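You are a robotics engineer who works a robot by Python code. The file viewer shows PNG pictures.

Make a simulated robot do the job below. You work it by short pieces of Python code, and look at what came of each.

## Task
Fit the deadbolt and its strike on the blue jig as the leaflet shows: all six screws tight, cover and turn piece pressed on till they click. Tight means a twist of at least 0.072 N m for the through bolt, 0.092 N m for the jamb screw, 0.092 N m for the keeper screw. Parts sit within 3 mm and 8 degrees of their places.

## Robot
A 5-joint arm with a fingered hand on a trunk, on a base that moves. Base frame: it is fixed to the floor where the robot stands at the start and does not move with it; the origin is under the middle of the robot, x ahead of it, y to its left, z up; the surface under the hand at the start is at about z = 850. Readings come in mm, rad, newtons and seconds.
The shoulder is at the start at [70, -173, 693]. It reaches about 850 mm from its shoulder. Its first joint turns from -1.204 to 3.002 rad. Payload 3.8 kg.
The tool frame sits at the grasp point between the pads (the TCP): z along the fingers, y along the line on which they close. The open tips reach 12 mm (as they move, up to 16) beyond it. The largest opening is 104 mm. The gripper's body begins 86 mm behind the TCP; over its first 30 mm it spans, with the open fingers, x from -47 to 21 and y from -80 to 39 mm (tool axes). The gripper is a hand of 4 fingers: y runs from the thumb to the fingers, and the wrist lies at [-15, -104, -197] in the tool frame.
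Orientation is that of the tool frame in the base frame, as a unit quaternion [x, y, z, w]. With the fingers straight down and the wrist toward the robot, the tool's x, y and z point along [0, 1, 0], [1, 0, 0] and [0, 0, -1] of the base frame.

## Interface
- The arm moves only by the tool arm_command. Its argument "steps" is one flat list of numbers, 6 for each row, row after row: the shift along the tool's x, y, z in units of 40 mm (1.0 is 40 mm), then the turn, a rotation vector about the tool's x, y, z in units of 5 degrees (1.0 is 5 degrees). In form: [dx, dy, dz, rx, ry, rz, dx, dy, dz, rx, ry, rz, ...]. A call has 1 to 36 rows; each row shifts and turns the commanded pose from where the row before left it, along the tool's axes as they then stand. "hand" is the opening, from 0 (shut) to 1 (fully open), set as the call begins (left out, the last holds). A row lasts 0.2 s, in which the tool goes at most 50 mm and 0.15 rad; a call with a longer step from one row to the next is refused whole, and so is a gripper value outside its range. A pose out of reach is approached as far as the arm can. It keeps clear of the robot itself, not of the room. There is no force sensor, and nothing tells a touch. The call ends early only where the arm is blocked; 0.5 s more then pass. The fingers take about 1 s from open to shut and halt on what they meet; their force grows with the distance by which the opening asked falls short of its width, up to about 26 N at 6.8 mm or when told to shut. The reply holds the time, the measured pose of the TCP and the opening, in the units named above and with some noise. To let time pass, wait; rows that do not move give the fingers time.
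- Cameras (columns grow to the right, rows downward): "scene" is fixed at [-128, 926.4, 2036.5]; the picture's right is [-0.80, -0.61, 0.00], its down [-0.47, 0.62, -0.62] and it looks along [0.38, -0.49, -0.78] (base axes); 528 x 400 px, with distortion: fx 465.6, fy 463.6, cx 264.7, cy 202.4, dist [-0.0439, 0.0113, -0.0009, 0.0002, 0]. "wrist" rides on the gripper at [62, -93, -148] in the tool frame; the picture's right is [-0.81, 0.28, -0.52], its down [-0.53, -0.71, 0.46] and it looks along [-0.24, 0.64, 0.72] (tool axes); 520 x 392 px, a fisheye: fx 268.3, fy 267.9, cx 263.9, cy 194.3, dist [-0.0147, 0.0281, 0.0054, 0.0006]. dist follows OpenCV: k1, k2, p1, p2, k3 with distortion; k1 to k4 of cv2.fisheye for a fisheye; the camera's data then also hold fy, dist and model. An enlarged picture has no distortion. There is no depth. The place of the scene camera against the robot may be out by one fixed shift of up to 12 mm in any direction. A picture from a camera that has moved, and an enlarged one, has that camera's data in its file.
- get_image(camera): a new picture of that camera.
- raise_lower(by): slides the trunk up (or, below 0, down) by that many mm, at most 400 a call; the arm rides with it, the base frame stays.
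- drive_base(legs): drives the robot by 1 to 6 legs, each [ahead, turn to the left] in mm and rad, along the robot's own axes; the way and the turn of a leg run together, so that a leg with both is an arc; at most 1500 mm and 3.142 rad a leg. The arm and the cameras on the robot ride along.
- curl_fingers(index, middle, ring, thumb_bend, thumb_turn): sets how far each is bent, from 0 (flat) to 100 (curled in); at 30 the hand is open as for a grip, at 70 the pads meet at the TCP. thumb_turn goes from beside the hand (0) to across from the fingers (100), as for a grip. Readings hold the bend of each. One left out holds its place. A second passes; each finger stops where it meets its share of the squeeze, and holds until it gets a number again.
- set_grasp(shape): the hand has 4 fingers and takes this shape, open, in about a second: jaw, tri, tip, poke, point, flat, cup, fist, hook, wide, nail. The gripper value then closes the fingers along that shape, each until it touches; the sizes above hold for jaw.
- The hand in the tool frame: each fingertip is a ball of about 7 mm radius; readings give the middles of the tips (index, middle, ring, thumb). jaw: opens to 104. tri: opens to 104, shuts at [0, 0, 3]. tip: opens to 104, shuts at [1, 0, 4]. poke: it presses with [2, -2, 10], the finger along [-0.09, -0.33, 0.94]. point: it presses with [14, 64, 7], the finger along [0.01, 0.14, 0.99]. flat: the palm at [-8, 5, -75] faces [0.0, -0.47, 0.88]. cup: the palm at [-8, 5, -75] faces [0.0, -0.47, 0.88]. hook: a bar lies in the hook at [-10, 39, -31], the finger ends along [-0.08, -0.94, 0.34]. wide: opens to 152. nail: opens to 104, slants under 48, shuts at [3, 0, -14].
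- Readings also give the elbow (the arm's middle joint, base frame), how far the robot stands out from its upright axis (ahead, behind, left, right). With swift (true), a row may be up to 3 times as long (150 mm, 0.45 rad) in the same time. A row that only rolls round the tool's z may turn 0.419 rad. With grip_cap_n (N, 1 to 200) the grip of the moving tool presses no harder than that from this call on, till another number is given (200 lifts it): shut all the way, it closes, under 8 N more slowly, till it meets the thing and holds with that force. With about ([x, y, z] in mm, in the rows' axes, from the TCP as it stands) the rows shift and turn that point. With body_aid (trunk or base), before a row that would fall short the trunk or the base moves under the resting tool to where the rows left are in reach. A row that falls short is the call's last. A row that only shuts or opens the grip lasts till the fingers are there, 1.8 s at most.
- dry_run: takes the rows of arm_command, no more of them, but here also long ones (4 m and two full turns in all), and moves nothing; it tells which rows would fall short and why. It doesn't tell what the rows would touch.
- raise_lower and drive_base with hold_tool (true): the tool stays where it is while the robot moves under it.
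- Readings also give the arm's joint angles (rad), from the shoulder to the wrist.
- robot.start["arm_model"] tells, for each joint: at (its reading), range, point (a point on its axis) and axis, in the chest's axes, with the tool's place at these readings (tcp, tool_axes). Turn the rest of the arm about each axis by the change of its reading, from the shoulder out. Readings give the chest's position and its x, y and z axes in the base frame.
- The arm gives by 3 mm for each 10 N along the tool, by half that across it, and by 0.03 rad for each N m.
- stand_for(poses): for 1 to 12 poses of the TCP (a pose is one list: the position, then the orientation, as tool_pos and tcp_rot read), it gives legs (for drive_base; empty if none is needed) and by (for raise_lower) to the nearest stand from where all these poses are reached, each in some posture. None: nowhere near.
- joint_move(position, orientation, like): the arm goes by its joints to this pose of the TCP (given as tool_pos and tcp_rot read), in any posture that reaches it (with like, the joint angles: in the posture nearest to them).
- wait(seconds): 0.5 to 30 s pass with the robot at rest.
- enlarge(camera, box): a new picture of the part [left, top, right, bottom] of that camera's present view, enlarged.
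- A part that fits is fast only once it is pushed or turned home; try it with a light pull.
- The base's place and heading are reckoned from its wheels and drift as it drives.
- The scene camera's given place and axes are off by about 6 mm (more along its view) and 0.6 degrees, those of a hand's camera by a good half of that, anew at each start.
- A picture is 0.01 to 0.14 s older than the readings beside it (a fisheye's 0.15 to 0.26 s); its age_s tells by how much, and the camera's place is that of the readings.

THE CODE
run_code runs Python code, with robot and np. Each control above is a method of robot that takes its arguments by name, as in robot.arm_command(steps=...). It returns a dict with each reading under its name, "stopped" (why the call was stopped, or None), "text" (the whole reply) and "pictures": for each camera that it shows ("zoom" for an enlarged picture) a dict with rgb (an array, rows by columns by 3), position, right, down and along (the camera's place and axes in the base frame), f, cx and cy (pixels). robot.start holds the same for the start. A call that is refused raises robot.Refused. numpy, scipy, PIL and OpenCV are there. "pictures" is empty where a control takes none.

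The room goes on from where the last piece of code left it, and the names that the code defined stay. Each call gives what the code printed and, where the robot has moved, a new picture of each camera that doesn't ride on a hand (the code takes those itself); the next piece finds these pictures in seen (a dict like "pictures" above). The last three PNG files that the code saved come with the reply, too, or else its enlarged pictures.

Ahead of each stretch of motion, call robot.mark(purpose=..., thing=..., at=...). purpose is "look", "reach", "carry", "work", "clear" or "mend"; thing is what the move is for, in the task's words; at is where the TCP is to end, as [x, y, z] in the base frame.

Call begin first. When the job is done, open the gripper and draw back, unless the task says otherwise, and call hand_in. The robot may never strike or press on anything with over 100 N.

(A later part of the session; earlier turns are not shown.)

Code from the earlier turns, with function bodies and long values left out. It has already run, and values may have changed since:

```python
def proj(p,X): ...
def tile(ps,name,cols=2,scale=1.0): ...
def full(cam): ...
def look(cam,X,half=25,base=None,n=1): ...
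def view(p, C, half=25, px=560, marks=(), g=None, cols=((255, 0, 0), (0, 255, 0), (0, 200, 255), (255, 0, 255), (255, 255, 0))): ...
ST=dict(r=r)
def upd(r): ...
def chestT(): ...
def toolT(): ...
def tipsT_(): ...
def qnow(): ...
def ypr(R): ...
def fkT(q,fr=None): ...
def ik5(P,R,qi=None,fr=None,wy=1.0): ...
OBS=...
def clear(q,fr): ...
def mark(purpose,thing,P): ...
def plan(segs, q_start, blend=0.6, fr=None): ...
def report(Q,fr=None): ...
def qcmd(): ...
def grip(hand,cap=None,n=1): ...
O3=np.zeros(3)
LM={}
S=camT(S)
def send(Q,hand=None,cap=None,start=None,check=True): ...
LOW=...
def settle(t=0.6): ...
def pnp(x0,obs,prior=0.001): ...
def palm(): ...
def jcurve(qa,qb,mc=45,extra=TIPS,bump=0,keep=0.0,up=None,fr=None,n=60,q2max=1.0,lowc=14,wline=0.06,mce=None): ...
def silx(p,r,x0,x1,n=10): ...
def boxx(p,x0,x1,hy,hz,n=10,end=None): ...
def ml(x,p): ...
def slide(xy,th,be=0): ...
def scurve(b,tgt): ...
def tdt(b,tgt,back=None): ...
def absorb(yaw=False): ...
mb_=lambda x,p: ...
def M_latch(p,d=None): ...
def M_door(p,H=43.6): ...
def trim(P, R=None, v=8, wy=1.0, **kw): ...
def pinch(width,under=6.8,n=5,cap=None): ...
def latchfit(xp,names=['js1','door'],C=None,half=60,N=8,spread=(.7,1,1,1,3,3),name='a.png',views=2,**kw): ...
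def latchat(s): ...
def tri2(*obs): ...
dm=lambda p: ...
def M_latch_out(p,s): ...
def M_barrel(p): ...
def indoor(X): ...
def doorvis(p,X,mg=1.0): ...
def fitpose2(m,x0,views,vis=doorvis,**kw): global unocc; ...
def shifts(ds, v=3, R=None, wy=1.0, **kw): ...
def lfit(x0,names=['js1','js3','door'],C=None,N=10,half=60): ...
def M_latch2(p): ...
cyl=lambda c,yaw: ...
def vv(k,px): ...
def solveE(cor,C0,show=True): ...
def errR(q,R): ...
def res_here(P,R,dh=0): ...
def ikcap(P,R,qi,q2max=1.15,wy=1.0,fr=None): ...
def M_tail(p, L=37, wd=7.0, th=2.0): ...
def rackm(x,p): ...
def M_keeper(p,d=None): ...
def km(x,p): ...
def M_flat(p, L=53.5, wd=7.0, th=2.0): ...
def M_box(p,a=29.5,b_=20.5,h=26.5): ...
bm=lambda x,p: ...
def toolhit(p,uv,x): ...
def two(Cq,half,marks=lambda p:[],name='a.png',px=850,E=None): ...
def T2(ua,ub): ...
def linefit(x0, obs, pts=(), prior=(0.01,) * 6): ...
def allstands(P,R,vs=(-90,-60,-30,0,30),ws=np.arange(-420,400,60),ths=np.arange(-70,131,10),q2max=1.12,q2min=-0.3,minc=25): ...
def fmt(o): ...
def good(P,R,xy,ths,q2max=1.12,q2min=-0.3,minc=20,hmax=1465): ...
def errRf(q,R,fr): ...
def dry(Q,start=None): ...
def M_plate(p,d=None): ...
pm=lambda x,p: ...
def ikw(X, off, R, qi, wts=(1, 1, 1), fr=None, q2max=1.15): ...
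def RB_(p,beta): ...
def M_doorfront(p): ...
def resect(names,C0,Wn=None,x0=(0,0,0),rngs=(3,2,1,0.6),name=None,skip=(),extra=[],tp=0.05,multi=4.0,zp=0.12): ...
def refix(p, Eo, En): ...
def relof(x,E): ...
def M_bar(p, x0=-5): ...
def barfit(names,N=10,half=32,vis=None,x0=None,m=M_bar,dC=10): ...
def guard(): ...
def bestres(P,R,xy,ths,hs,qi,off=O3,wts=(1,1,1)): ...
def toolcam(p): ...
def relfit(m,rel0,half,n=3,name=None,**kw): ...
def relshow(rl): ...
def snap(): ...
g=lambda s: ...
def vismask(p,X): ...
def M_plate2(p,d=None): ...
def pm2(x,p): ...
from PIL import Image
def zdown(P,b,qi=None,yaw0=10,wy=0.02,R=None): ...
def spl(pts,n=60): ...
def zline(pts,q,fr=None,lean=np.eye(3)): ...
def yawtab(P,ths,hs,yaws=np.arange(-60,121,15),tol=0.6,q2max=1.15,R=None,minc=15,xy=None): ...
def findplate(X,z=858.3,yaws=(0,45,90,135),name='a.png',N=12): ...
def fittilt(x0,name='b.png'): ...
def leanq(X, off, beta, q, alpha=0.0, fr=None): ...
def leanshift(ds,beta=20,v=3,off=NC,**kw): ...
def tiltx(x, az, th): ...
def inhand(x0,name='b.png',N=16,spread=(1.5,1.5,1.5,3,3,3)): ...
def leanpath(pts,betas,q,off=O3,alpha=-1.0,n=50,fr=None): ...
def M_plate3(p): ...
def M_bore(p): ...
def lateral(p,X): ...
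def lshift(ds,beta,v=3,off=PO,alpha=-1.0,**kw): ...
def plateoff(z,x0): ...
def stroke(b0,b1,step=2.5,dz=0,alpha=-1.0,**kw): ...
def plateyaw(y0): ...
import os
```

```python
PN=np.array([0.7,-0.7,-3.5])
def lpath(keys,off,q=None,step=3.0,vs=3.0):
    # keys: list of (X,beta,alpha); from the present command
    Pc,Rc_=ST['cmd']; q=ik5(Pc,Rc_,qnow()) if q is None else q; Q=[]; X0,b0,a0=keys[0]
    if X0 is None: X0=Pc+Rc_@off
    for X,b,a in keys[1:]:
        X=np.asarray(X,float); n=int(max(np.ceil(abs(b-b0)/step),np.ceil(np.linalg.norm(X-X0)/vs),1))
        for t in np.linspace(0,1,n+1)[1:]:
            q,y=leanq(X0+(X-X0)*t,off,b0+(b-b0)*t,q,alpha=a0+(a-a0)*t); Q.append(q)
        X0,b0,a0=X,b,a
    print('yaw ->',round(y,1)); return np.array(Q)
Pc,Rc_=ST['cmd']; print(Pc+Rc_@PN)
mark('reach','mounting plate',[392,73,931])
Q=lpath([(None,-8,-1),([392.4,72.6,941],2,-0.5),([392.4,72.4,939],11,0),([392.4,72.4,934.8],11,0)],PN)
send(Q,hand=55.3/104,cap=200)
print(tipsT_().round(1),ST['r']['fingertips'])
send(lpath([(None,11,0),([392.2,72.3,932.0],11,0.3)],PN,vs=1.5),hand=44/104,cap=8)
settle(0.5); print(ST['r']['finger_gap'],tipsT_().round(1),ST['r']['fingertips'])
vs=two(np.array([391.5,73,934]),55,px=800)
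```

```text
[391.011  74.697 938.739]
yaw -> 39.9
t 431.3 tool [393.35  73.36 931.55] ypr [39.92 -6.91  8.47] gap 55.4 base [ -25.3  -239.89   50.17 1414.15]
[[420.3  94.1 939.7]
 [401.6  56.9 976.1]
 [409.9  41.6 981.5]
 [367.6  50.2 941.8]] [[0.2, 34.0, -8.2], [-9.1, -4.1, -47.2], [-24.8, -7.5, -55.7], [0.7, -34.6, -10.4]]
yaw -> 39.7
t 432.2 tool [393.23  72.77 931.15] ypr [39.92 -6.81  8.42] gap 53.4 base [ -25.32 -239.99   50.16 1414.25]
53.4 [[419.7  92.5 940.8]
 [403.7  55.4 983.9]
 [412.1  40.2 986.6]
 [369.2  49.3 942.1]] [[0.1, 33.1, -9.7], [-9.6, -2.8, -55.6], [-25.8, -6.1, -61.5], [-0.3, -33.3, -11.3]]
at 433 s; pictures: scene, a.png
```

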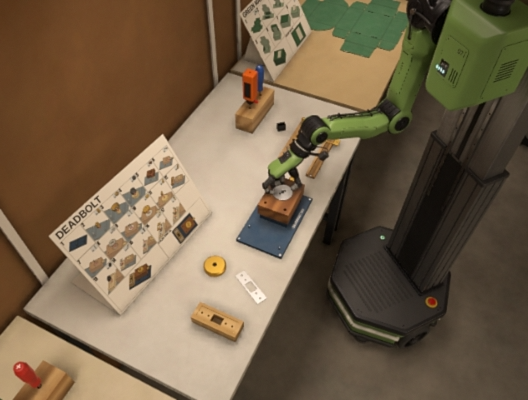

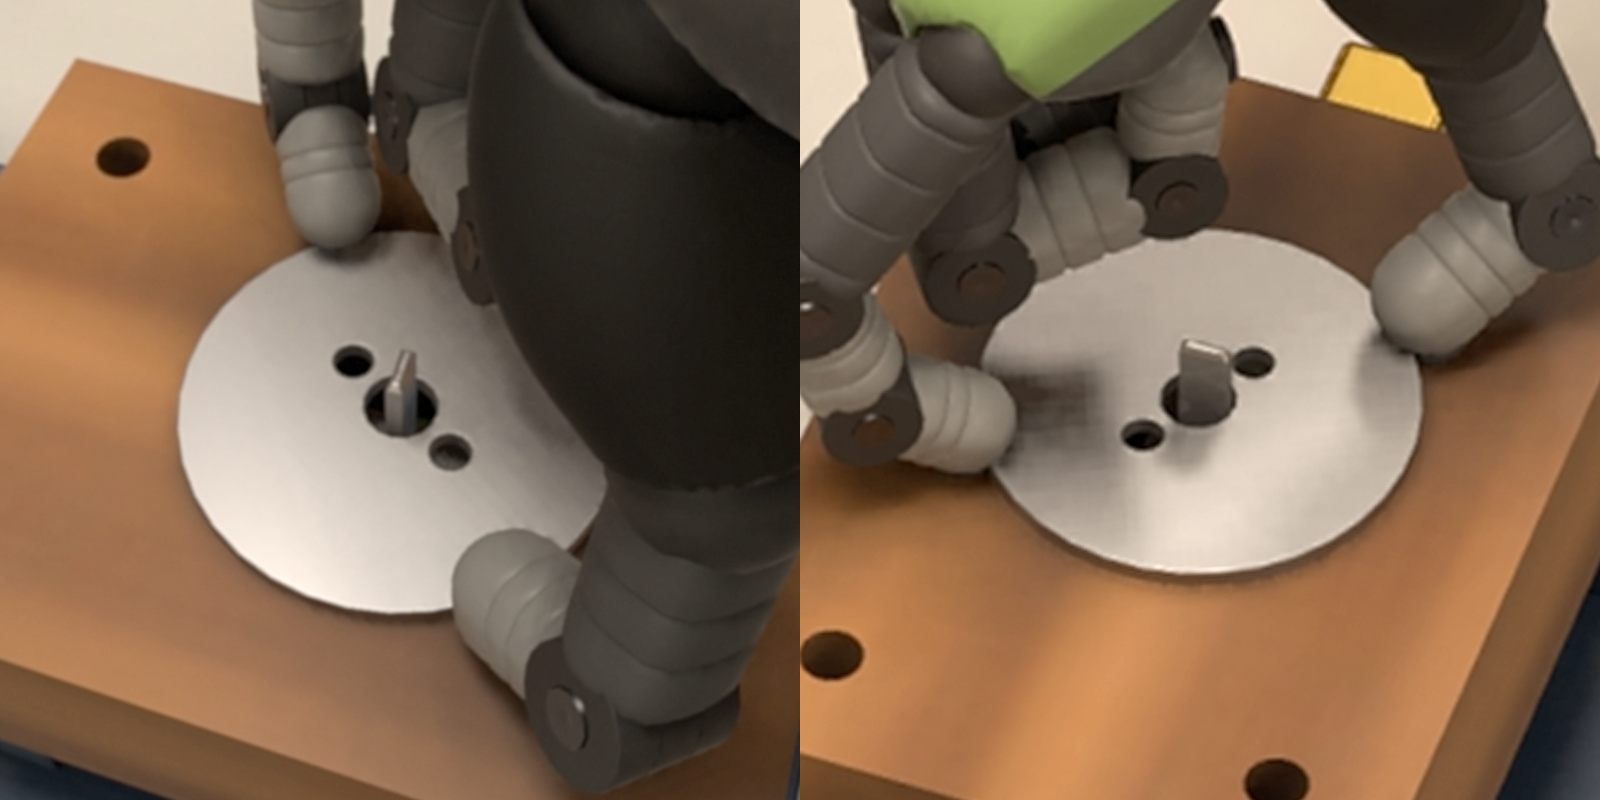

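```python
mark('work','mounting plate',[391.5,72,929])
send(lpath([(None,11,0.3),([391.9,72.1,932.5],5,0.3),([391.6,72.0,932.5],-9,0.3)],PN,step=2.6))
print(ST['r']['finger_gap'],tipsT_().round(1),ST['r']['fingertips'])
o=plateyaw(88)
upd(robot.wait(seconds=0.5)); print(ST['r']['finger_gap'])
```

```text
yaw -> 69.6
t 434.9 tool [393.23  72.77 931.25] ypr [69.31  8.57 -3.28] gap 53.4 base [ -24.4  -239.46   50.17 1415.35]
53.4 [[403.4 104.3 940.8]
 [392.2  71.5 989.9]
 [405.1  62.7 998.9]
 [378.3  42.3 942.5]] [[0.1, 33.1, -9.7], [-8.9, -1.6, -58.0], [-25.3, -5.3, -64.4], [1.4, -33.8, -11.6]]
wrist [390.15  70.44 933.8   99.9 ]
scene [391.57  72.27 933.8   90.05]
53.4
at 435 s; pictures: scene, a.png
```

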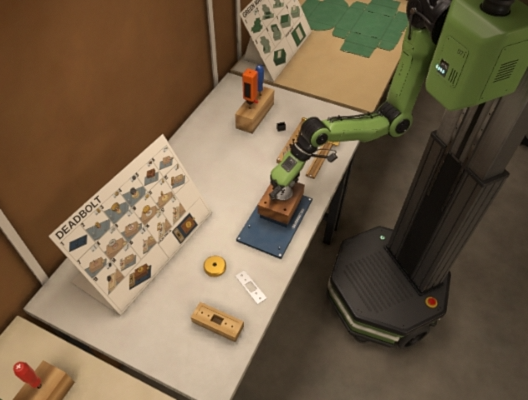

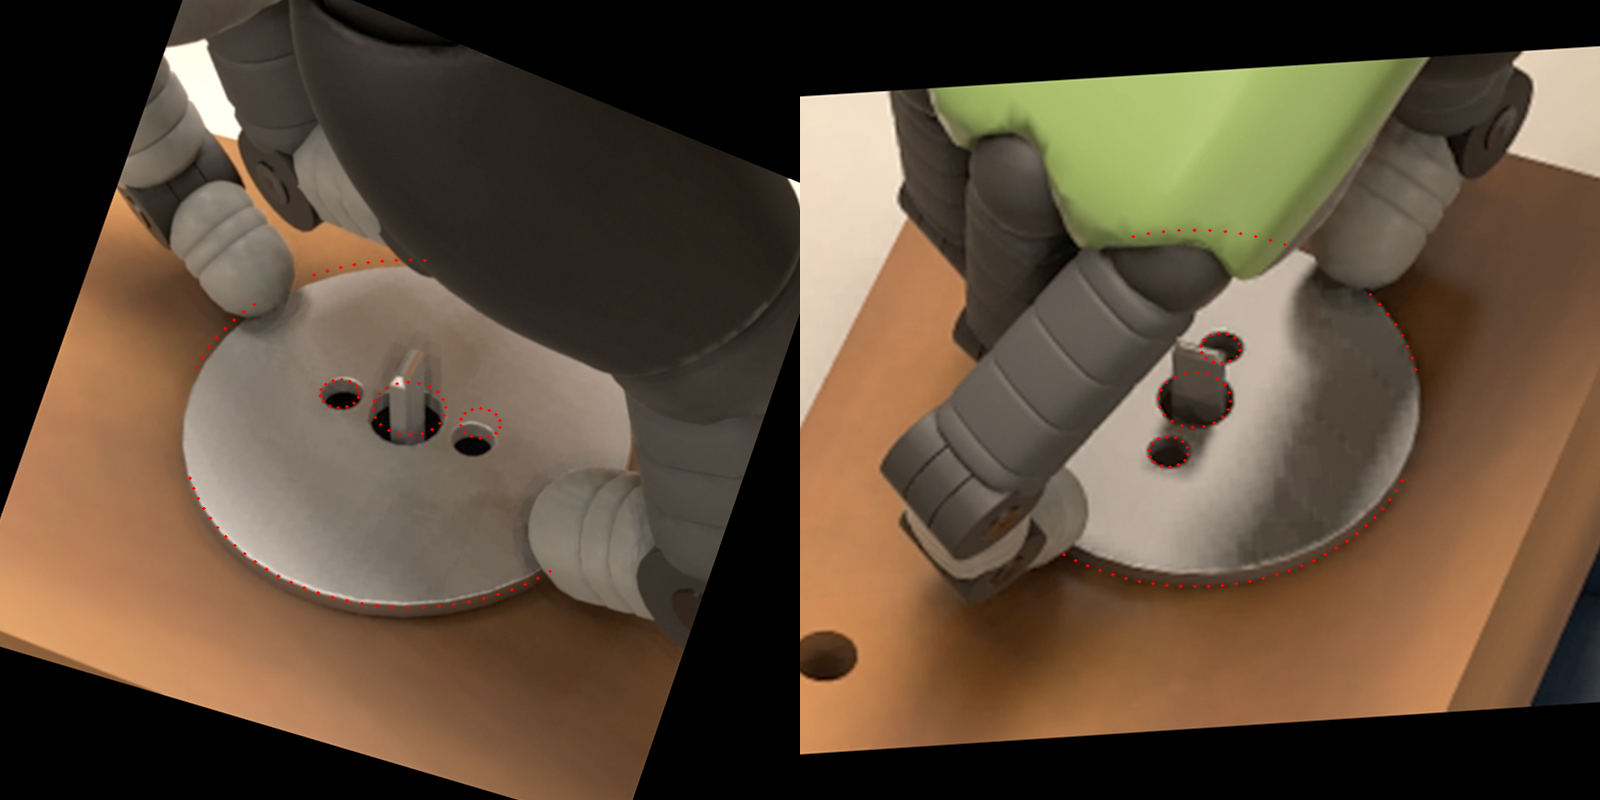

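```python
send(lpath([(None,-9,0.3),([390.5,71.5,933.0],-9.9,0.3)],PN,step=0.5))
settle(0.5)
print(ST['r']['finger_gap'],tipsT_().round(1),ST['r']['fingertips'])
o=plateyaw(90)
```

```text
yaw -> 70.9
t 436.1 tool [392.78  71.53 931.25] ypr [70.58  9.12 -3.45] gap 53.3 base [ -25.05 -238.62   50.16 1415.95]
53.3 [[402.  103.3 940.7]
 [391.1  70.4 989.9]
 [404.1  61.9 999. ]
 [379.9  40.1 942.3]] [[0.1, 33.1, -9.7], [-8.9, -1.6, -58.0], [-25.3, -5.3, -64.4], [-0.3, -33.8, -11.1]]
wrist [390.6   71.96 933.8  104.37]
scene [391.12  72.06 933.8   90.58]
at 437 s; pictures: scene, a.png
```

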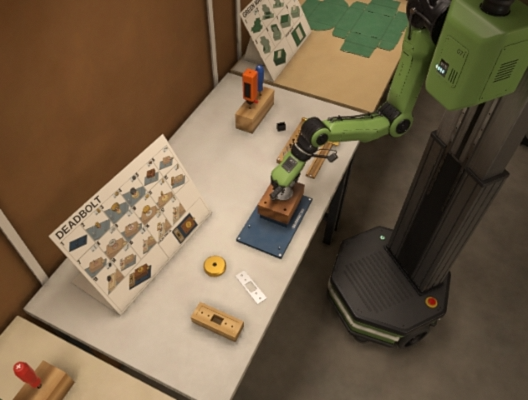

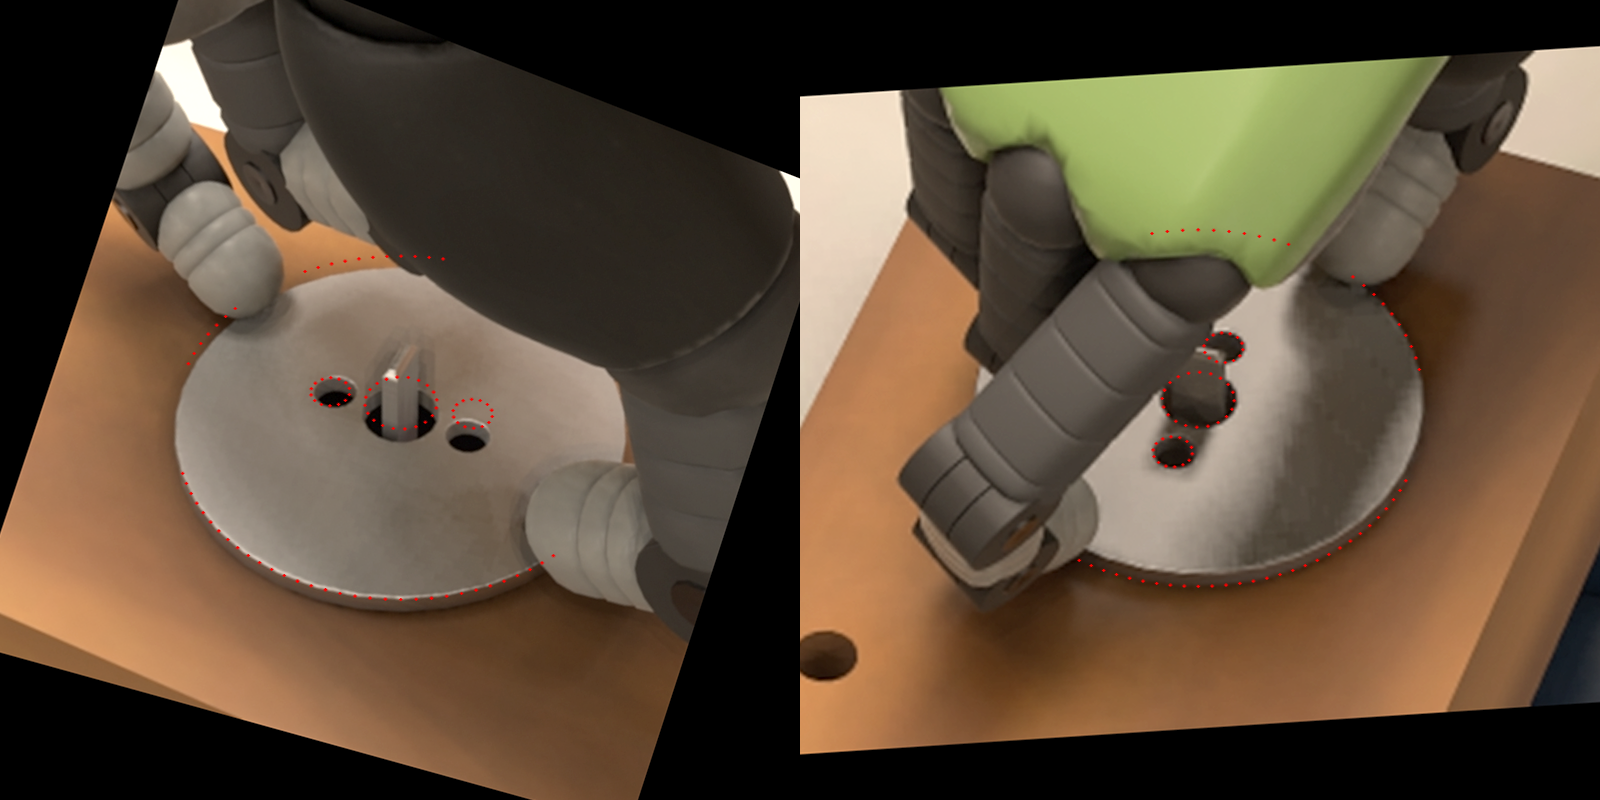

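```python
mark('clear','mounting plate',[391,72,975])
send(lpath([(None,-9.9,0.3),([390.5,71.5,935.0],-9.9,0.3),([390.5,71.5,941.0],-9.9,0.3)],PN,vs=2.1),hand=60/104,cap=200)
Pc,Rc_=ST['cmd']; q=ik5(Pc,Rc_,qnow())
qs=leanpath([Pc,[392,70,960],[400,50,990]],(-9.9,0),q,alpha=0)
send(plan([(qs,22)],q))
LOW.pop('plate',None); LM.pop('plate',None)
o=plateyaw(90)
print(OBS);print(LOW);print(LM.keys())
q=qs[-1]
for w in (-123,-151,-179,-207,-235,-263,-320):
    q,y=leanq([470.2,w,895],O3,0,q); print(w,round(y,1),q.round(2),fkT(q)[0].round(1),ypr(fkT(q)[1]).round(1),clear(q,chestT()))
```

```text
yaw -> 70.8
t 437.9 tool [391.49  71.18 937.65] ypr [70.69  9.2  -3.58] gap 60.3 base [ -25.58 -238.72   50.18 1415.95]
t 439.8 tool [400.02  48.99 988.95] ypr [52.62 -0.26 -0.01] gap 60.3 base [ -25.15 -238.6    50.17 1415.95]
wrist [390.47  69.9  933.8   92.  ]
scene [390.9   71.92 933.8   91.9 ]
{'table': ([np.int64(264), np.int64(-460), np.int64(0)], [np.float64(872.0), np.float64(810.0), np.float64(850.0)]), 'leaflet': ([np.float64(632.0), np.float64(175.0), np.float64(848.0)], [np.int64(852), np.int64(620), np.int64(1137)]), 'leaflet2': ([np.float64(580.0), np.float64(185.0), np.float64(848.0)], [np.int64(692), np.int64(620), np.int64(1002)]), 'drv': ([642, -279, 848.0], [689, -232, 1078]), 'blue': ([np.float64(650.0), np.float64(-358.0), np.float64(848.0)], [np.int64(684), np.int64(-324), np.int64(1048)]), 'stand': ([np.float64(630.0), np.float64(-395.0), np.float64(848.0)], [np.int64(702), np.int64(-204), np.int64(919)]), 'wall': ([895, -900, 0], [1000, 1200, 2500]), 'table2': ([np.int64(264), np.int64(-1490), np.int64(0)], [np.int64(872), np.int64(-470), np.int64(872)]), 'leaf2': ([np.int64(592), np.int64(-940), np.int64(850)], [np.int64(872), np.int64(-470), np.int64(1162)]),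 'table3': ([262, 716, 0], [900, 1900, 850]), 'stand3': ([560, 750, 850], [760, 1000, 1060]), 'tab': ([631, -262, 951.0], [655, -249, 966])}
{'rack': ([448, -345, 850.0], [492, -105, 899]), 'jig': ([315, -4, 850.0], [466, 247, 888]), 'jigtop': ([338, 11, 850.0], [442, 149, 931]), 'box': ([530, -290, 850.0], [567, -253, 877]), 'jamb': ([320, 475, 850.0], [456, 530, 883]), 'cover': ([445, 315, 850.0], [515, 385, 866]), 'rack2': ([338, -340, 850.0], [376, -85, 864]), 'latch': ([376, -16, 850.0], [406, 14, 923]), 'tail': ([385, 68, 900.0], [397, 77, 946])}
dict_keys(['js0', 'js1', 'js2', 'js3', 'pin0', 'pin1', 'pin2', 'pin3', 'door', 'keeper', 'rkA', 'rkC', 'rkB', 'bs2', 'ks2', 'tb2', 'doorF'])
-123 24.3 [-0.25  0.39  1.9  -1.09  0.66] [ 470.2 -123.   895. ] [24.3  0.  -0. ] (95, 'table')
-151 21.3 [-0.32  0.45  1.93 -1.08  0.76] [ 470.2 -151.   895. ] [21.3  0.  -0. ] (95, 'table')
-179 18.5 [-0.39  0.52  1.95 -1.07  0.88] [ 470.2 -179.   895. ] [18.5  0.  -0. ] (95, 'table')
-207 16.1 [-0.46  0.6   1.97 -1.04  1.  ] [ 470.2 -207.   895. ] [16.1  0.  -0. ] (95, 'table')
-235 14.5 [-0.54  0.68  1.98 -1.    1.12] [ 470.2 -235.   895. ] [14.5  0.  -0. ] (95, 'table')
-263 15.2 [-0.64  0.79  1.98 -0.92  1.23] [ 470.2 -263.   895. ] [15.2 -0.  -0. ] (95, 'table')
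-320 -54.7 [-0.37  0.61  1.9  -1.78  2.05] [ 470.2 -320.   895. ] [-58.2  -0.    0. ] (95, 'table')
at 440 s; pictures: scene, a.png
```

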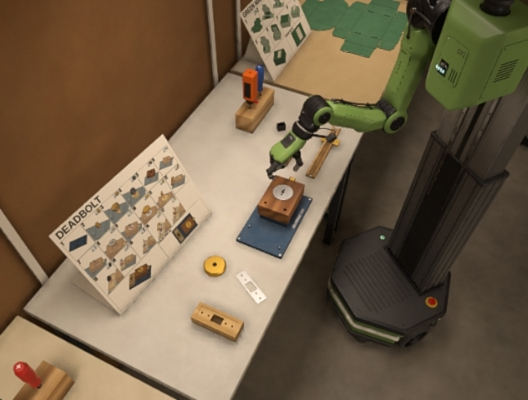

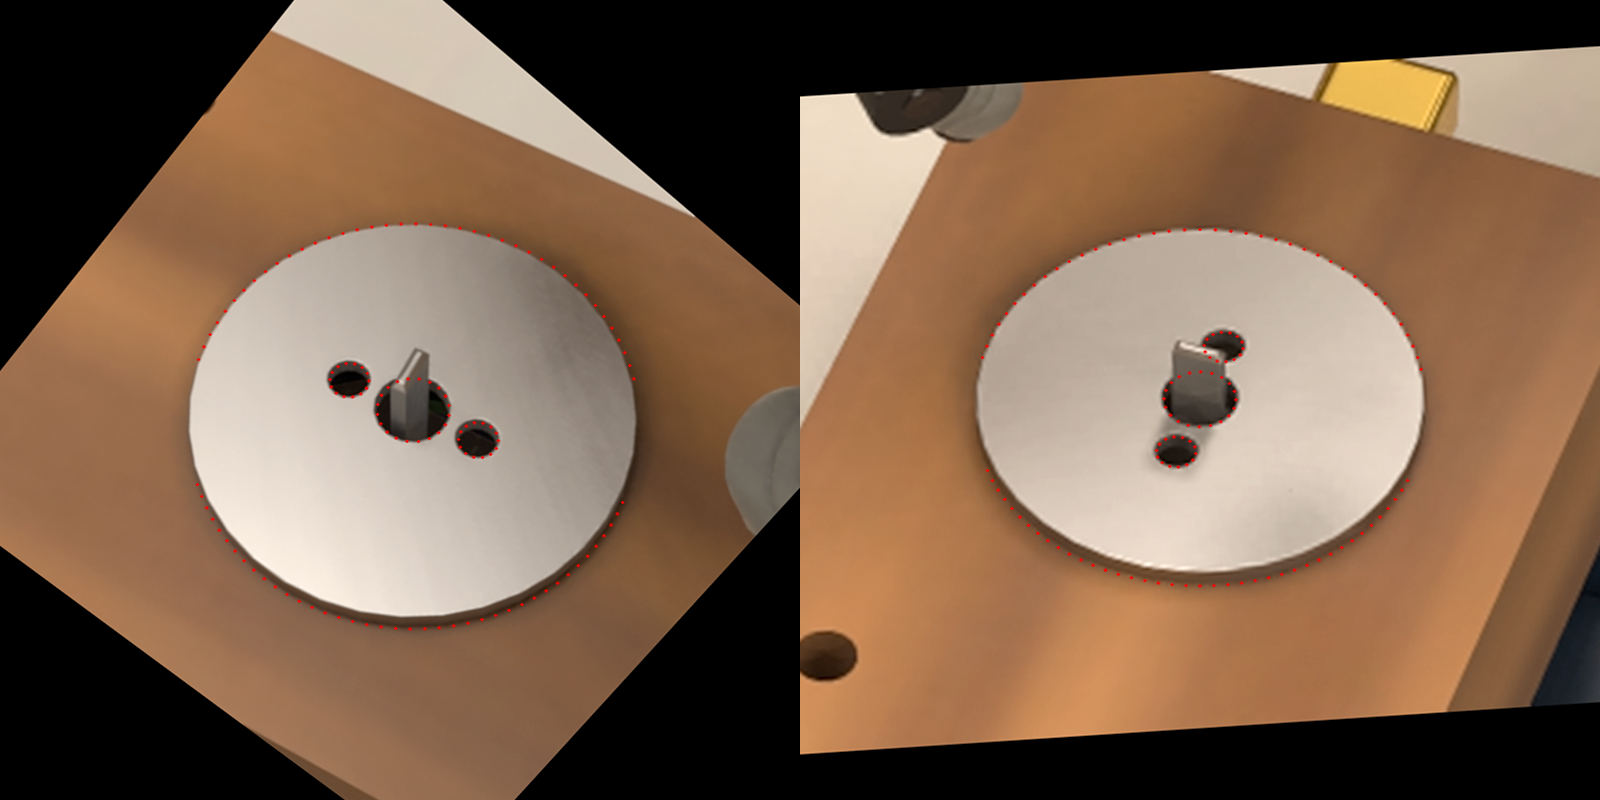

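```python
PLATE=(390.9,71.92,933.8,91.9)
Wn=full('wrist'); Image.fromarray(Wn['rgb']).resize((1040,784)).save('b.png')
print(proj(Wn,np.array([470,-123,890.])))
p=look('scene',np.array([470,-165,885.]),60,S,6)
tile([view(p,[470,-165,885],60,1000)],'a.png',1)
```

```text
[[310.272 404.762]]
at 440 s; pictures: b.png, a.png
```

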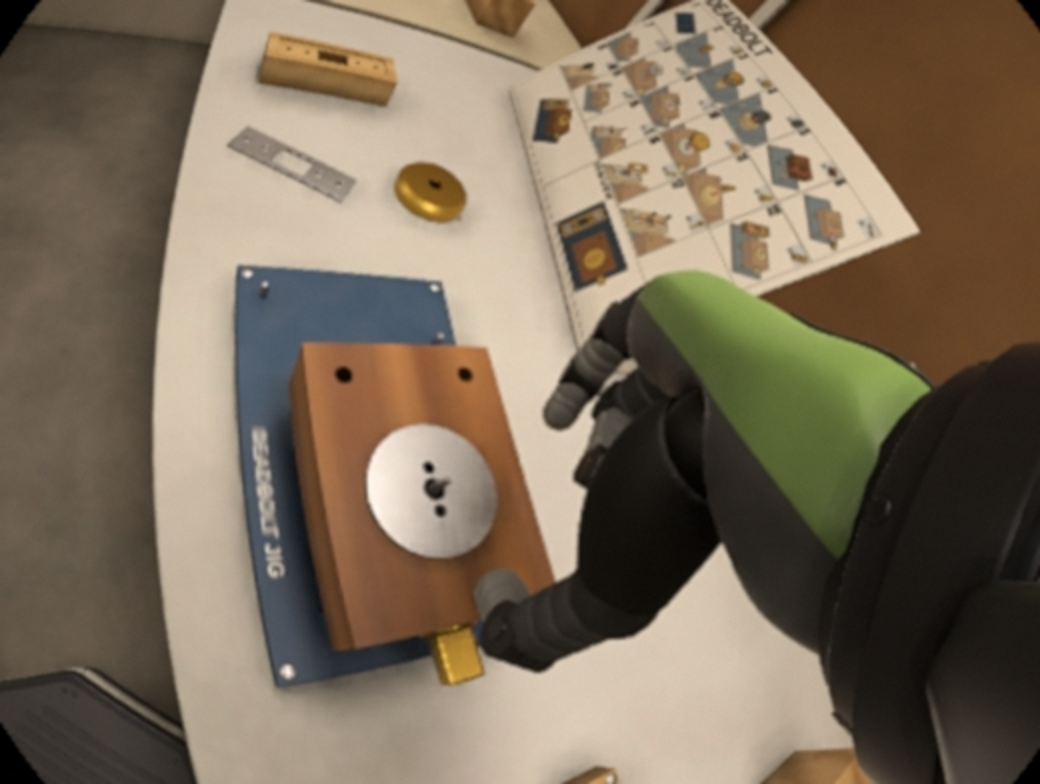

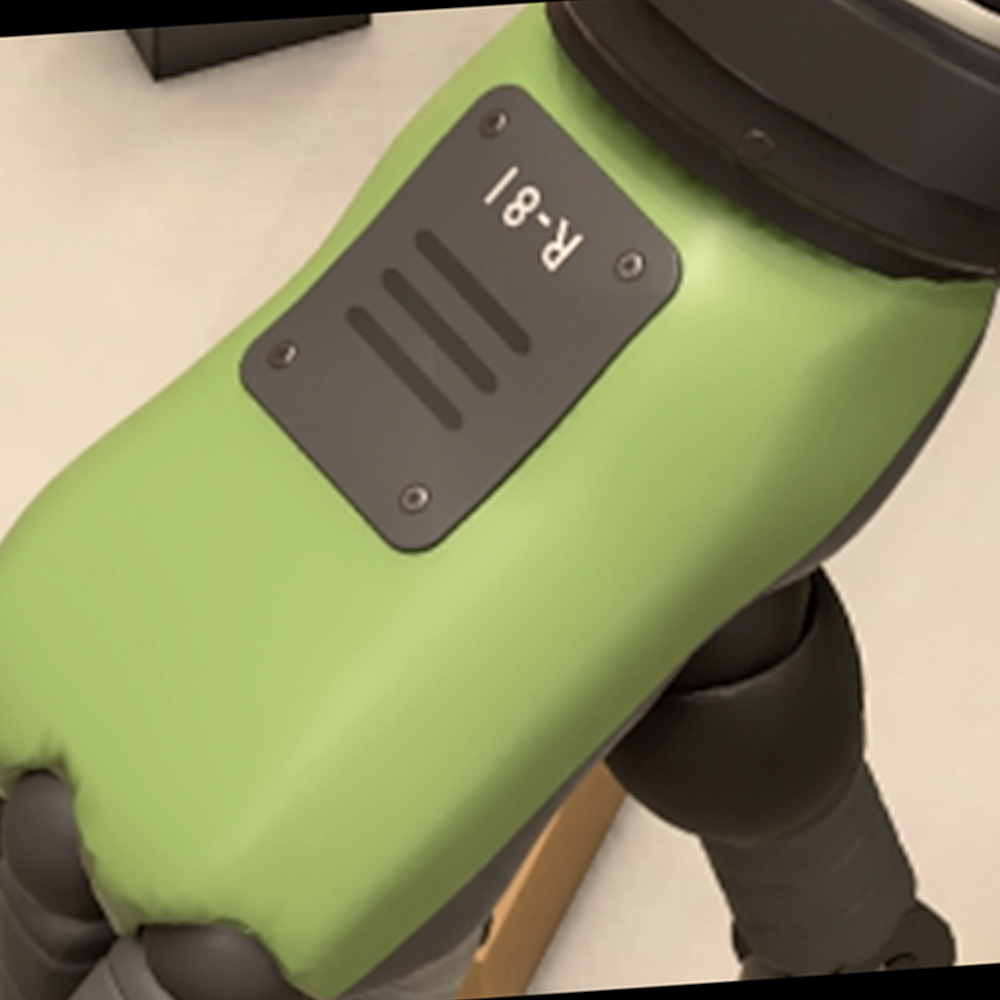

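```python
LOW['jigtop']=([338,11,850.],[442,149,935])
mark('reach','through bolt',[471,-122,915])
upd(robot.set_grasp(shape='tip'))
q=qcmd(); Pc=ST['cmd'][0]
qs=leanpath([Pc,[425,-20,975],[462,-100,945],[471.2,-121.8,915]],(0,0),q,alpha=0)
Q=plan([(qs,35)],q); report(Q)
send(Q,hand=20/104,cap=200); settle(0.5)
print(ST['r']['fingertips'])
ST['E']=resect(list(LM),toolT()[0],None,(1,1,1),extra=palm()[:1],multi=3,name='b.png')
vs=two(np.array([470.2,-123,900]),35,px=800)
```

```text
rows 8 clear (115, 'table') end [ 471.2 -121.8  915. ] [22.7  0.  -0. ] [-0.24  0.4   1.96 -1.17  0.69]
t 442.8 tool [ 470.96 -122.34  914.25] ypr [22.7  -0.07 -0.09] gap 18.0 base [ -25.11 -238.4    50.17 1415.95]
[[0.3, 18.0, 3.4], [-8.8, -4.7, -47.9], [-24.5, -7.7, -55.3], [-0.1, -18.3, 3.0]]
resect [ 1.65  1.18  2.22  0.01  0.09 -0.17] scores [0.41, 0.4, 0.38, 0.38] {'js0': 0.55, 'js3': 0.16, 'pin0': 0.05, 'pin2': 0.01, 'door': 0.52, 'rkA': 0.64, 'rkB': 0.58, 'bs2': 0.46, 'ks2': 0.67, 'doorF': 0.47}
at 443 s; pictures: scene, b.png, a.png
```

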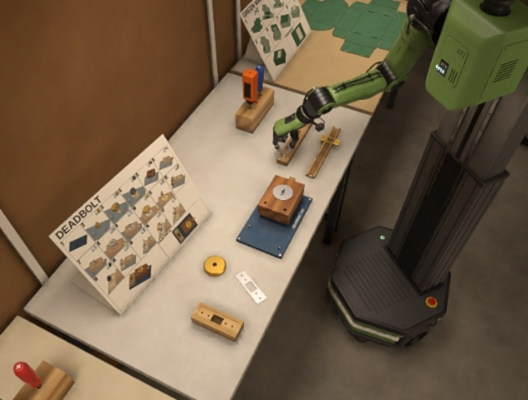

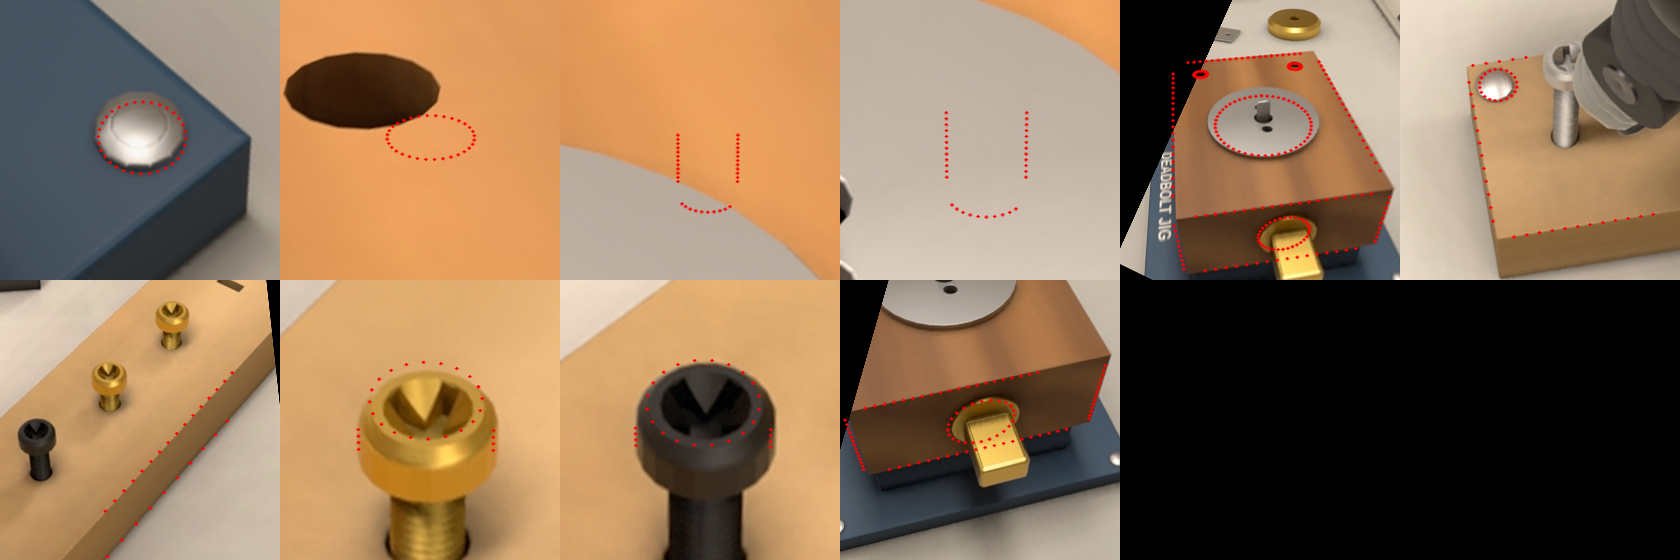

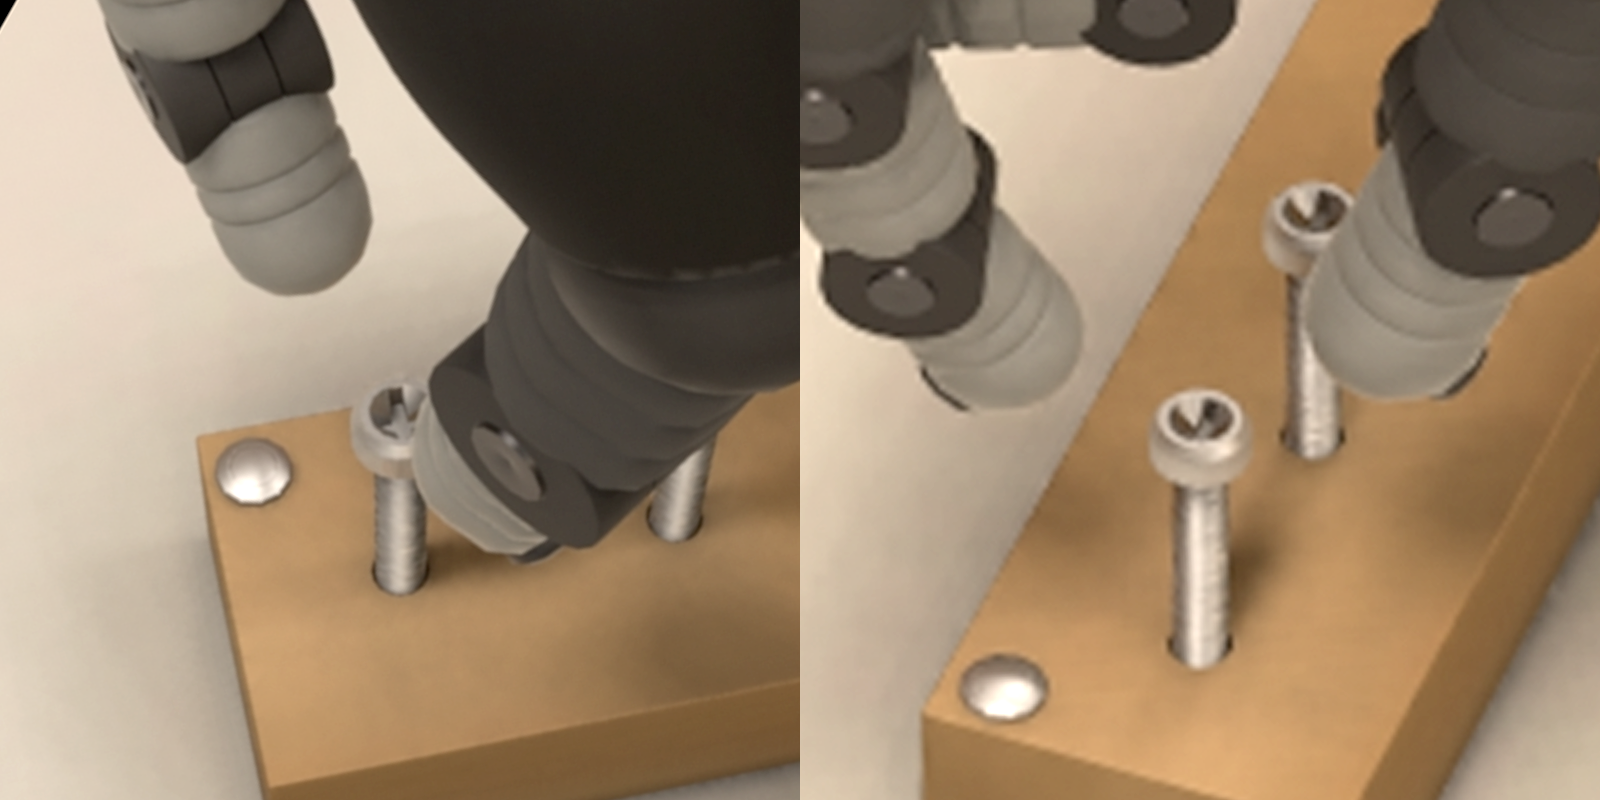

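```python
va,vb=vs
Hh,e=tri2((va,(398,408)),(vb,(401,413))); print('head top',Hh.round(2),e)
Hb,e=tri2((va,(400,574)),(vb,(400,648))); print('hole',Hb.round(2),e)
I,e=tri2((va,(297,221)),(vb,(210,337))); print('index',I.round(2),e)
P,R=toolT(); E=ST['E'][1]; tp=tipsT_()-E[:3]; print('rep tips',tp[[0,3]].round(2),'index vis in tool',((I-(P-E[:3]))@R).round(2))
print(proj(vb,tp[[0,3]]).round(0),proj(va,tp[[0,3]]).round(0))
print(ST['cmd'][0],P)
```

```text
head top [ 470.07 -122.82  898.68] [np.float64(0.12436185622658037), np.float64(0.12436185622659147)]
hole [ 470.23 -123.06  868.95] [np.float64(0.07675321315446285), np.float64(0.0767532131546991)]
index [ 485.7  -117.2   907.53] [np.float64(0.0335683955137051), np.float64(0.03356839551343611)]
rep tips [[ 485.84 -116.11  908.7 ]
 [ 452.5  -130.49  909.16]] index vis in tool [-0.65 17.45  4.57]
[[204. 335.]
 [620. 320.]] [[284. 214.]
 [538. 497.]]
[ 471.2 -121.8  915. ] [ 471.003 -122.148  914.35 ]
at 443 s; pictures: none, as the robot has not moved
```

```python
r=robot.get_image(camera='wrist'); print(r.keys()); print(r['text'][:900])
```

```text
dict_keys(['stopped', 'text', 'taken', 'pictures'])
taken
at 443 s; pictures: none, as the robot has not moved
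```

```python
mark('reach','through bolt',[471,-121.3,900.7])
lshift([[-0.25,0.55,-7],[0,0,-7.2]],0,v=5,off=O3,alpha=0)
print(ST['r']['fingertips'])
grip(0,cap=5); settle(0.5); print(ST['r']['finger_gap'],ST['r']['fingertips'])
vs=two(np.array([470.2,-123,890]),28,px=800)
```

```text
t 444.5 tool [ 471.   -121.13  899.75] ypr [23.98  0.11 -0.23] gap 18.5 base [ -25.26 -238.68   50.17 1415.95]
[[0.3, 18.0, 3.4], [-9.8, -3.9, -46.9], [-24.5, -7.7, -55.3], [-0.1, -18.3, 3.0]]
t 445.8 tool [ 471.08 -120.74  899.95] ypr [23.98  0.02 -0.16] gap 3.1 base [ -25.32 -238.46   50.18 1415.95]
[[1.3, 8.0, 4.7], [-8.6, -3.8, -51.3], [-24.4, -6.0, -60.0], [-0.1, -11.1, 2.8]] [67.0, 96.0, 98.0, 67.0, 100.0]
4.8 [[1.2, 7.2, 4.2], [-8.9, -3.2, -52.9], [-25.1, -5.7, -61.2], [0.8, -11.2, 3.2]]
at 446 s; pictures: scene, a.png
```

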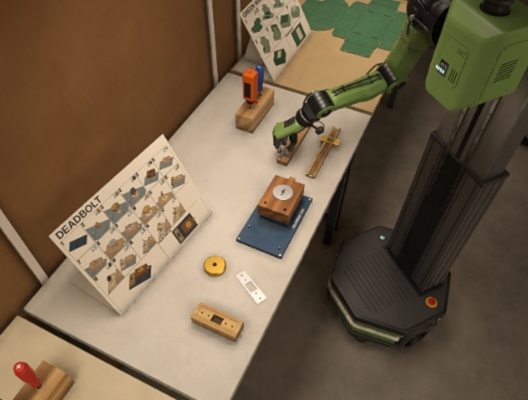

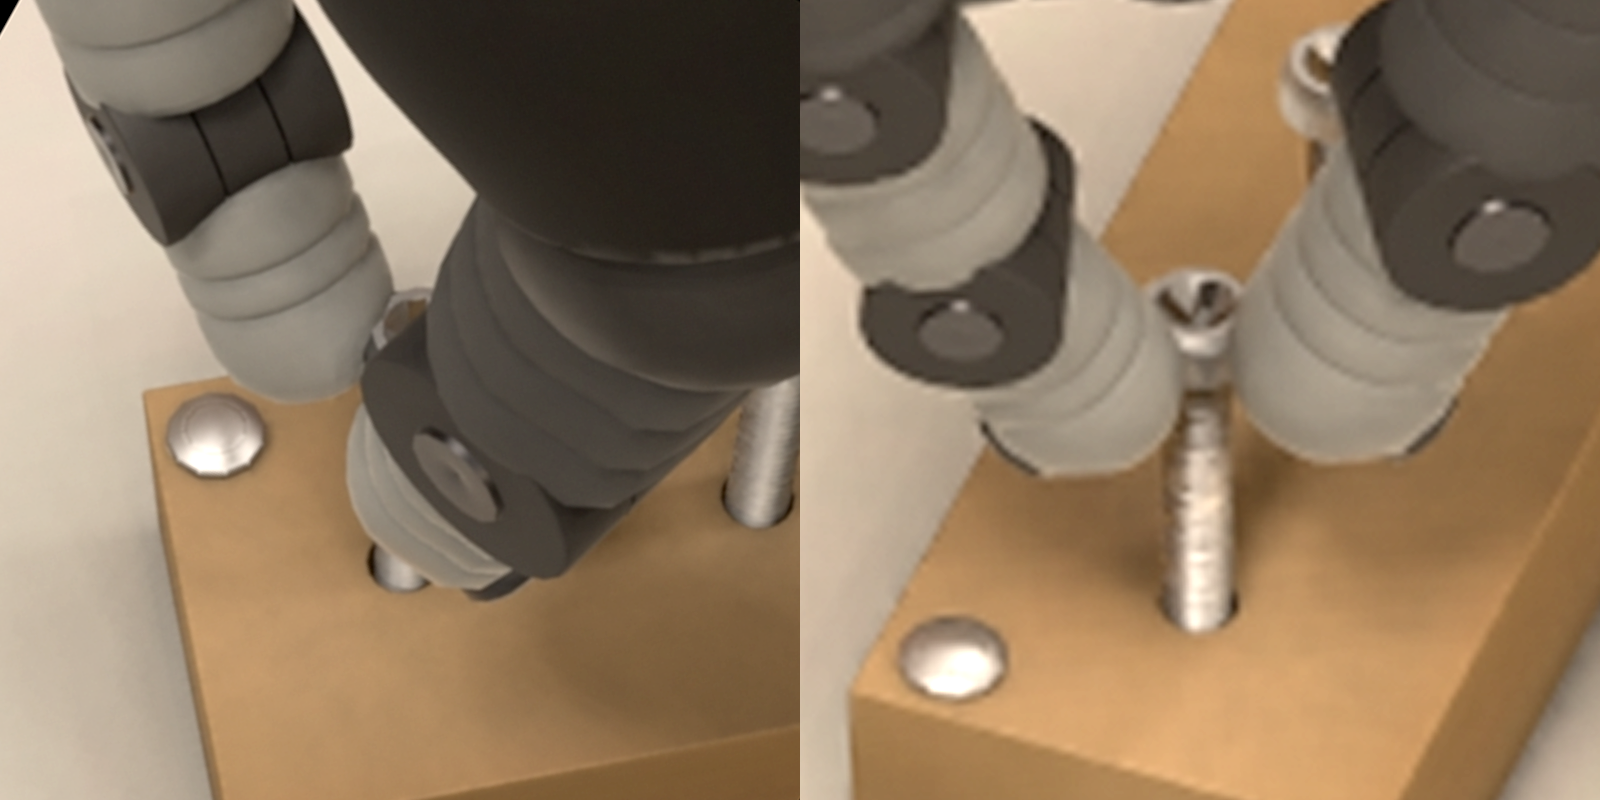

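```python
mark('carry','through bolt',[391.3,62,990])
lshift([[0,0,8],[0,0,16],[0,0,14]],0,v=8,off=O3,alpha=0)
print(ST['r']['finger_gap'],ST['r']['fingertips'])
ST['E']=resect(['js0','door','rkA','rkB','bs2','ks2','tb2','doorF'],toolT()[0],None,(1.6,1.2,2),extra=palm()[:1],multi=0)
vs=two(np.array([470.2,-123,912]),35,px=800)
```

```text
t 447.7 tool [ 470.14 -120.35  938.55] ypr [20.75  0.    0.  ] gap 0.0 base [ -25.24 -238.58   50.17 1415.95]
0.0 [[1.9, 3.9, 3.9], [-9.1, -2.5, -50.2], [-24.7, -7.9, -57.1], [0.2, -6.9, 2.7]]
resect [ 1.54  1.11  1.93  0.14 -0.17 -0.28] scores [0.56] {'js0': 0.67, 'door': 0.58, 'rkA': 0.66, 'rkB': 0.67, 'bs2': 0.49, 'ks2': 0.68, 'tb2': 0.35, 'doorF': 0.39}
at 448 s; pictures: scene, a.png
```

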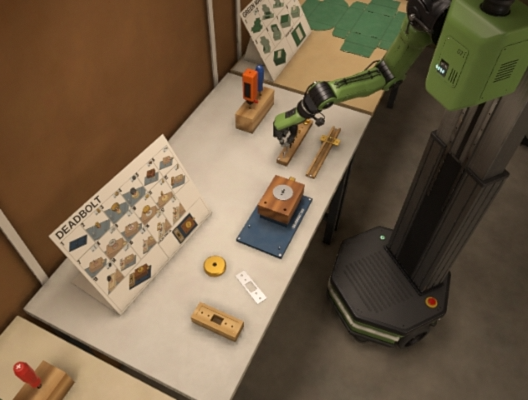

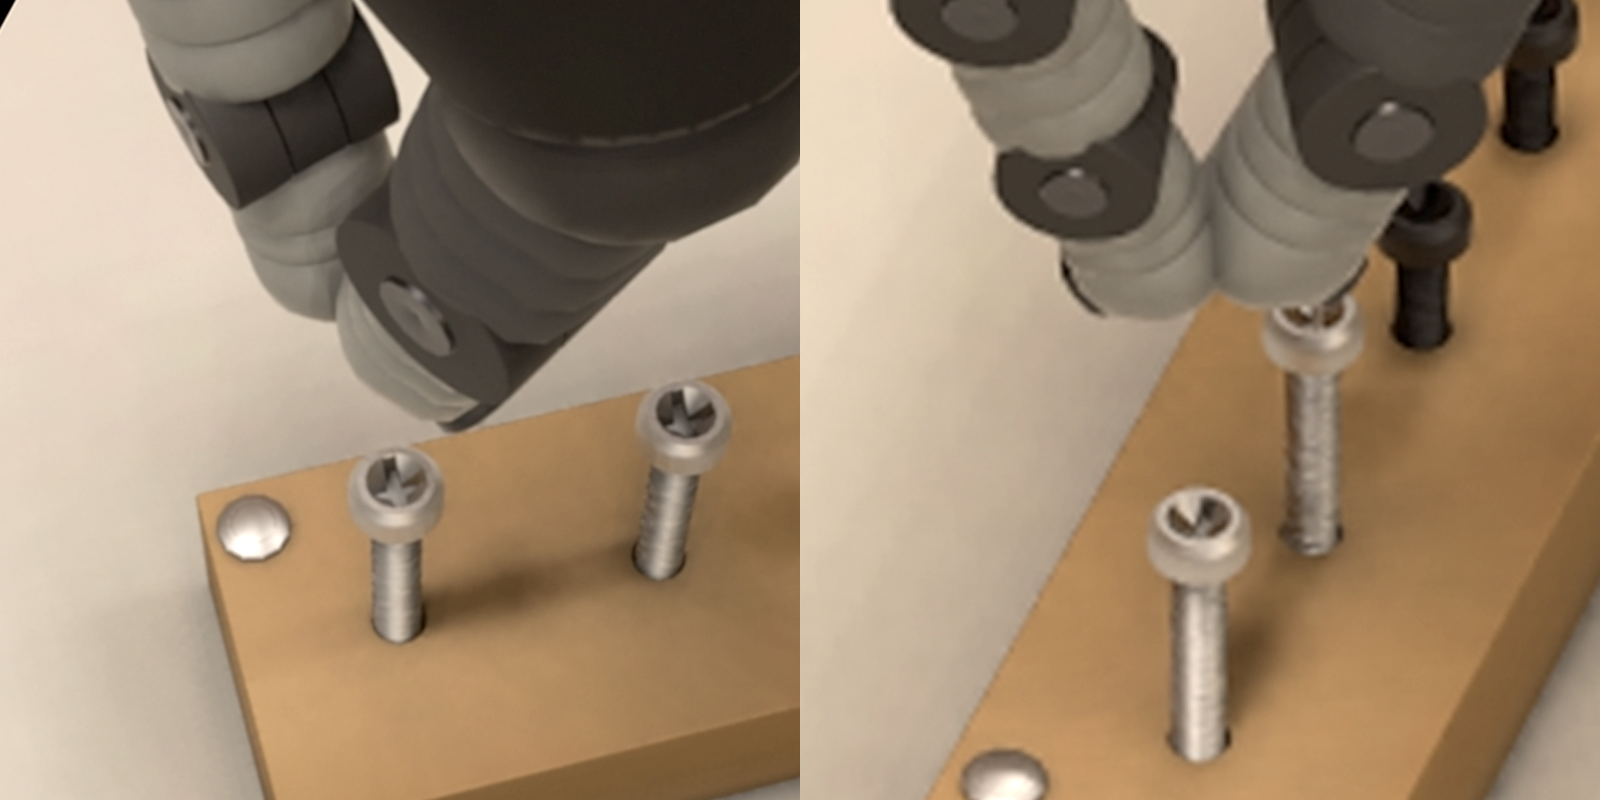

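```python
mark('mend','through bolt',[469.5,-120.5,912])
upd(robot.set_grasp(shape='tri')); print(ST['r']['fingertips'])
lshift([[-1.3,0.6,-13],[0,0,-13]],0,v=7,off=O3,alpha=0,hand=17/104,cap=200)
settle(0.6); print(ST['cmd'][0],ST['r']['finger_gap'],ST['r']['fingertips'])
ST['E']=resect(['js0','door','rkA','rkB','bs2','ks2','doorF'],toolT()[0],None,(1.6,1.2,2),extra=palm()[:1],multi=0)
tp=tipsT_()-ST['E'][1][:3]
vs=two(np.array([470.2,-123,900]),35,marks=lambda p:[tp[[0,1,3]]],px=800)
```

```text
[[7.2, 53.2, 3.7], [-9.1, 54.3, 4.0], [-25.3, -6.9, -54.2], [0.1, -56.1, 3.2]]
t 450.3 tool [ 470.   -120.52  911.85] ypr [23.21 -0.07 -0.09] gap 26.1 base [ -25.24 -238.58   50.17 1415.95]
[ 469.65 -120.65  912.8 ] 16.6 [[6.9, 8.0, 0.8], [-9.4, 7.4, -0.3], [-24.4, -6.5, -58.4], [2.7, -1.8, -2.0]]
resect [ 0.79  1.89  0.19  0.28 -0.02 -0.31] scores [0.6] {'js0': 0.64, 'door': 0.58, 'rkA': 0.55, 'rkB': 0.68, 'bs2': 0.5, 'ks2': 0.71, 'doorF': 0.52}
at 451 s; pictures: scene, a.png
```

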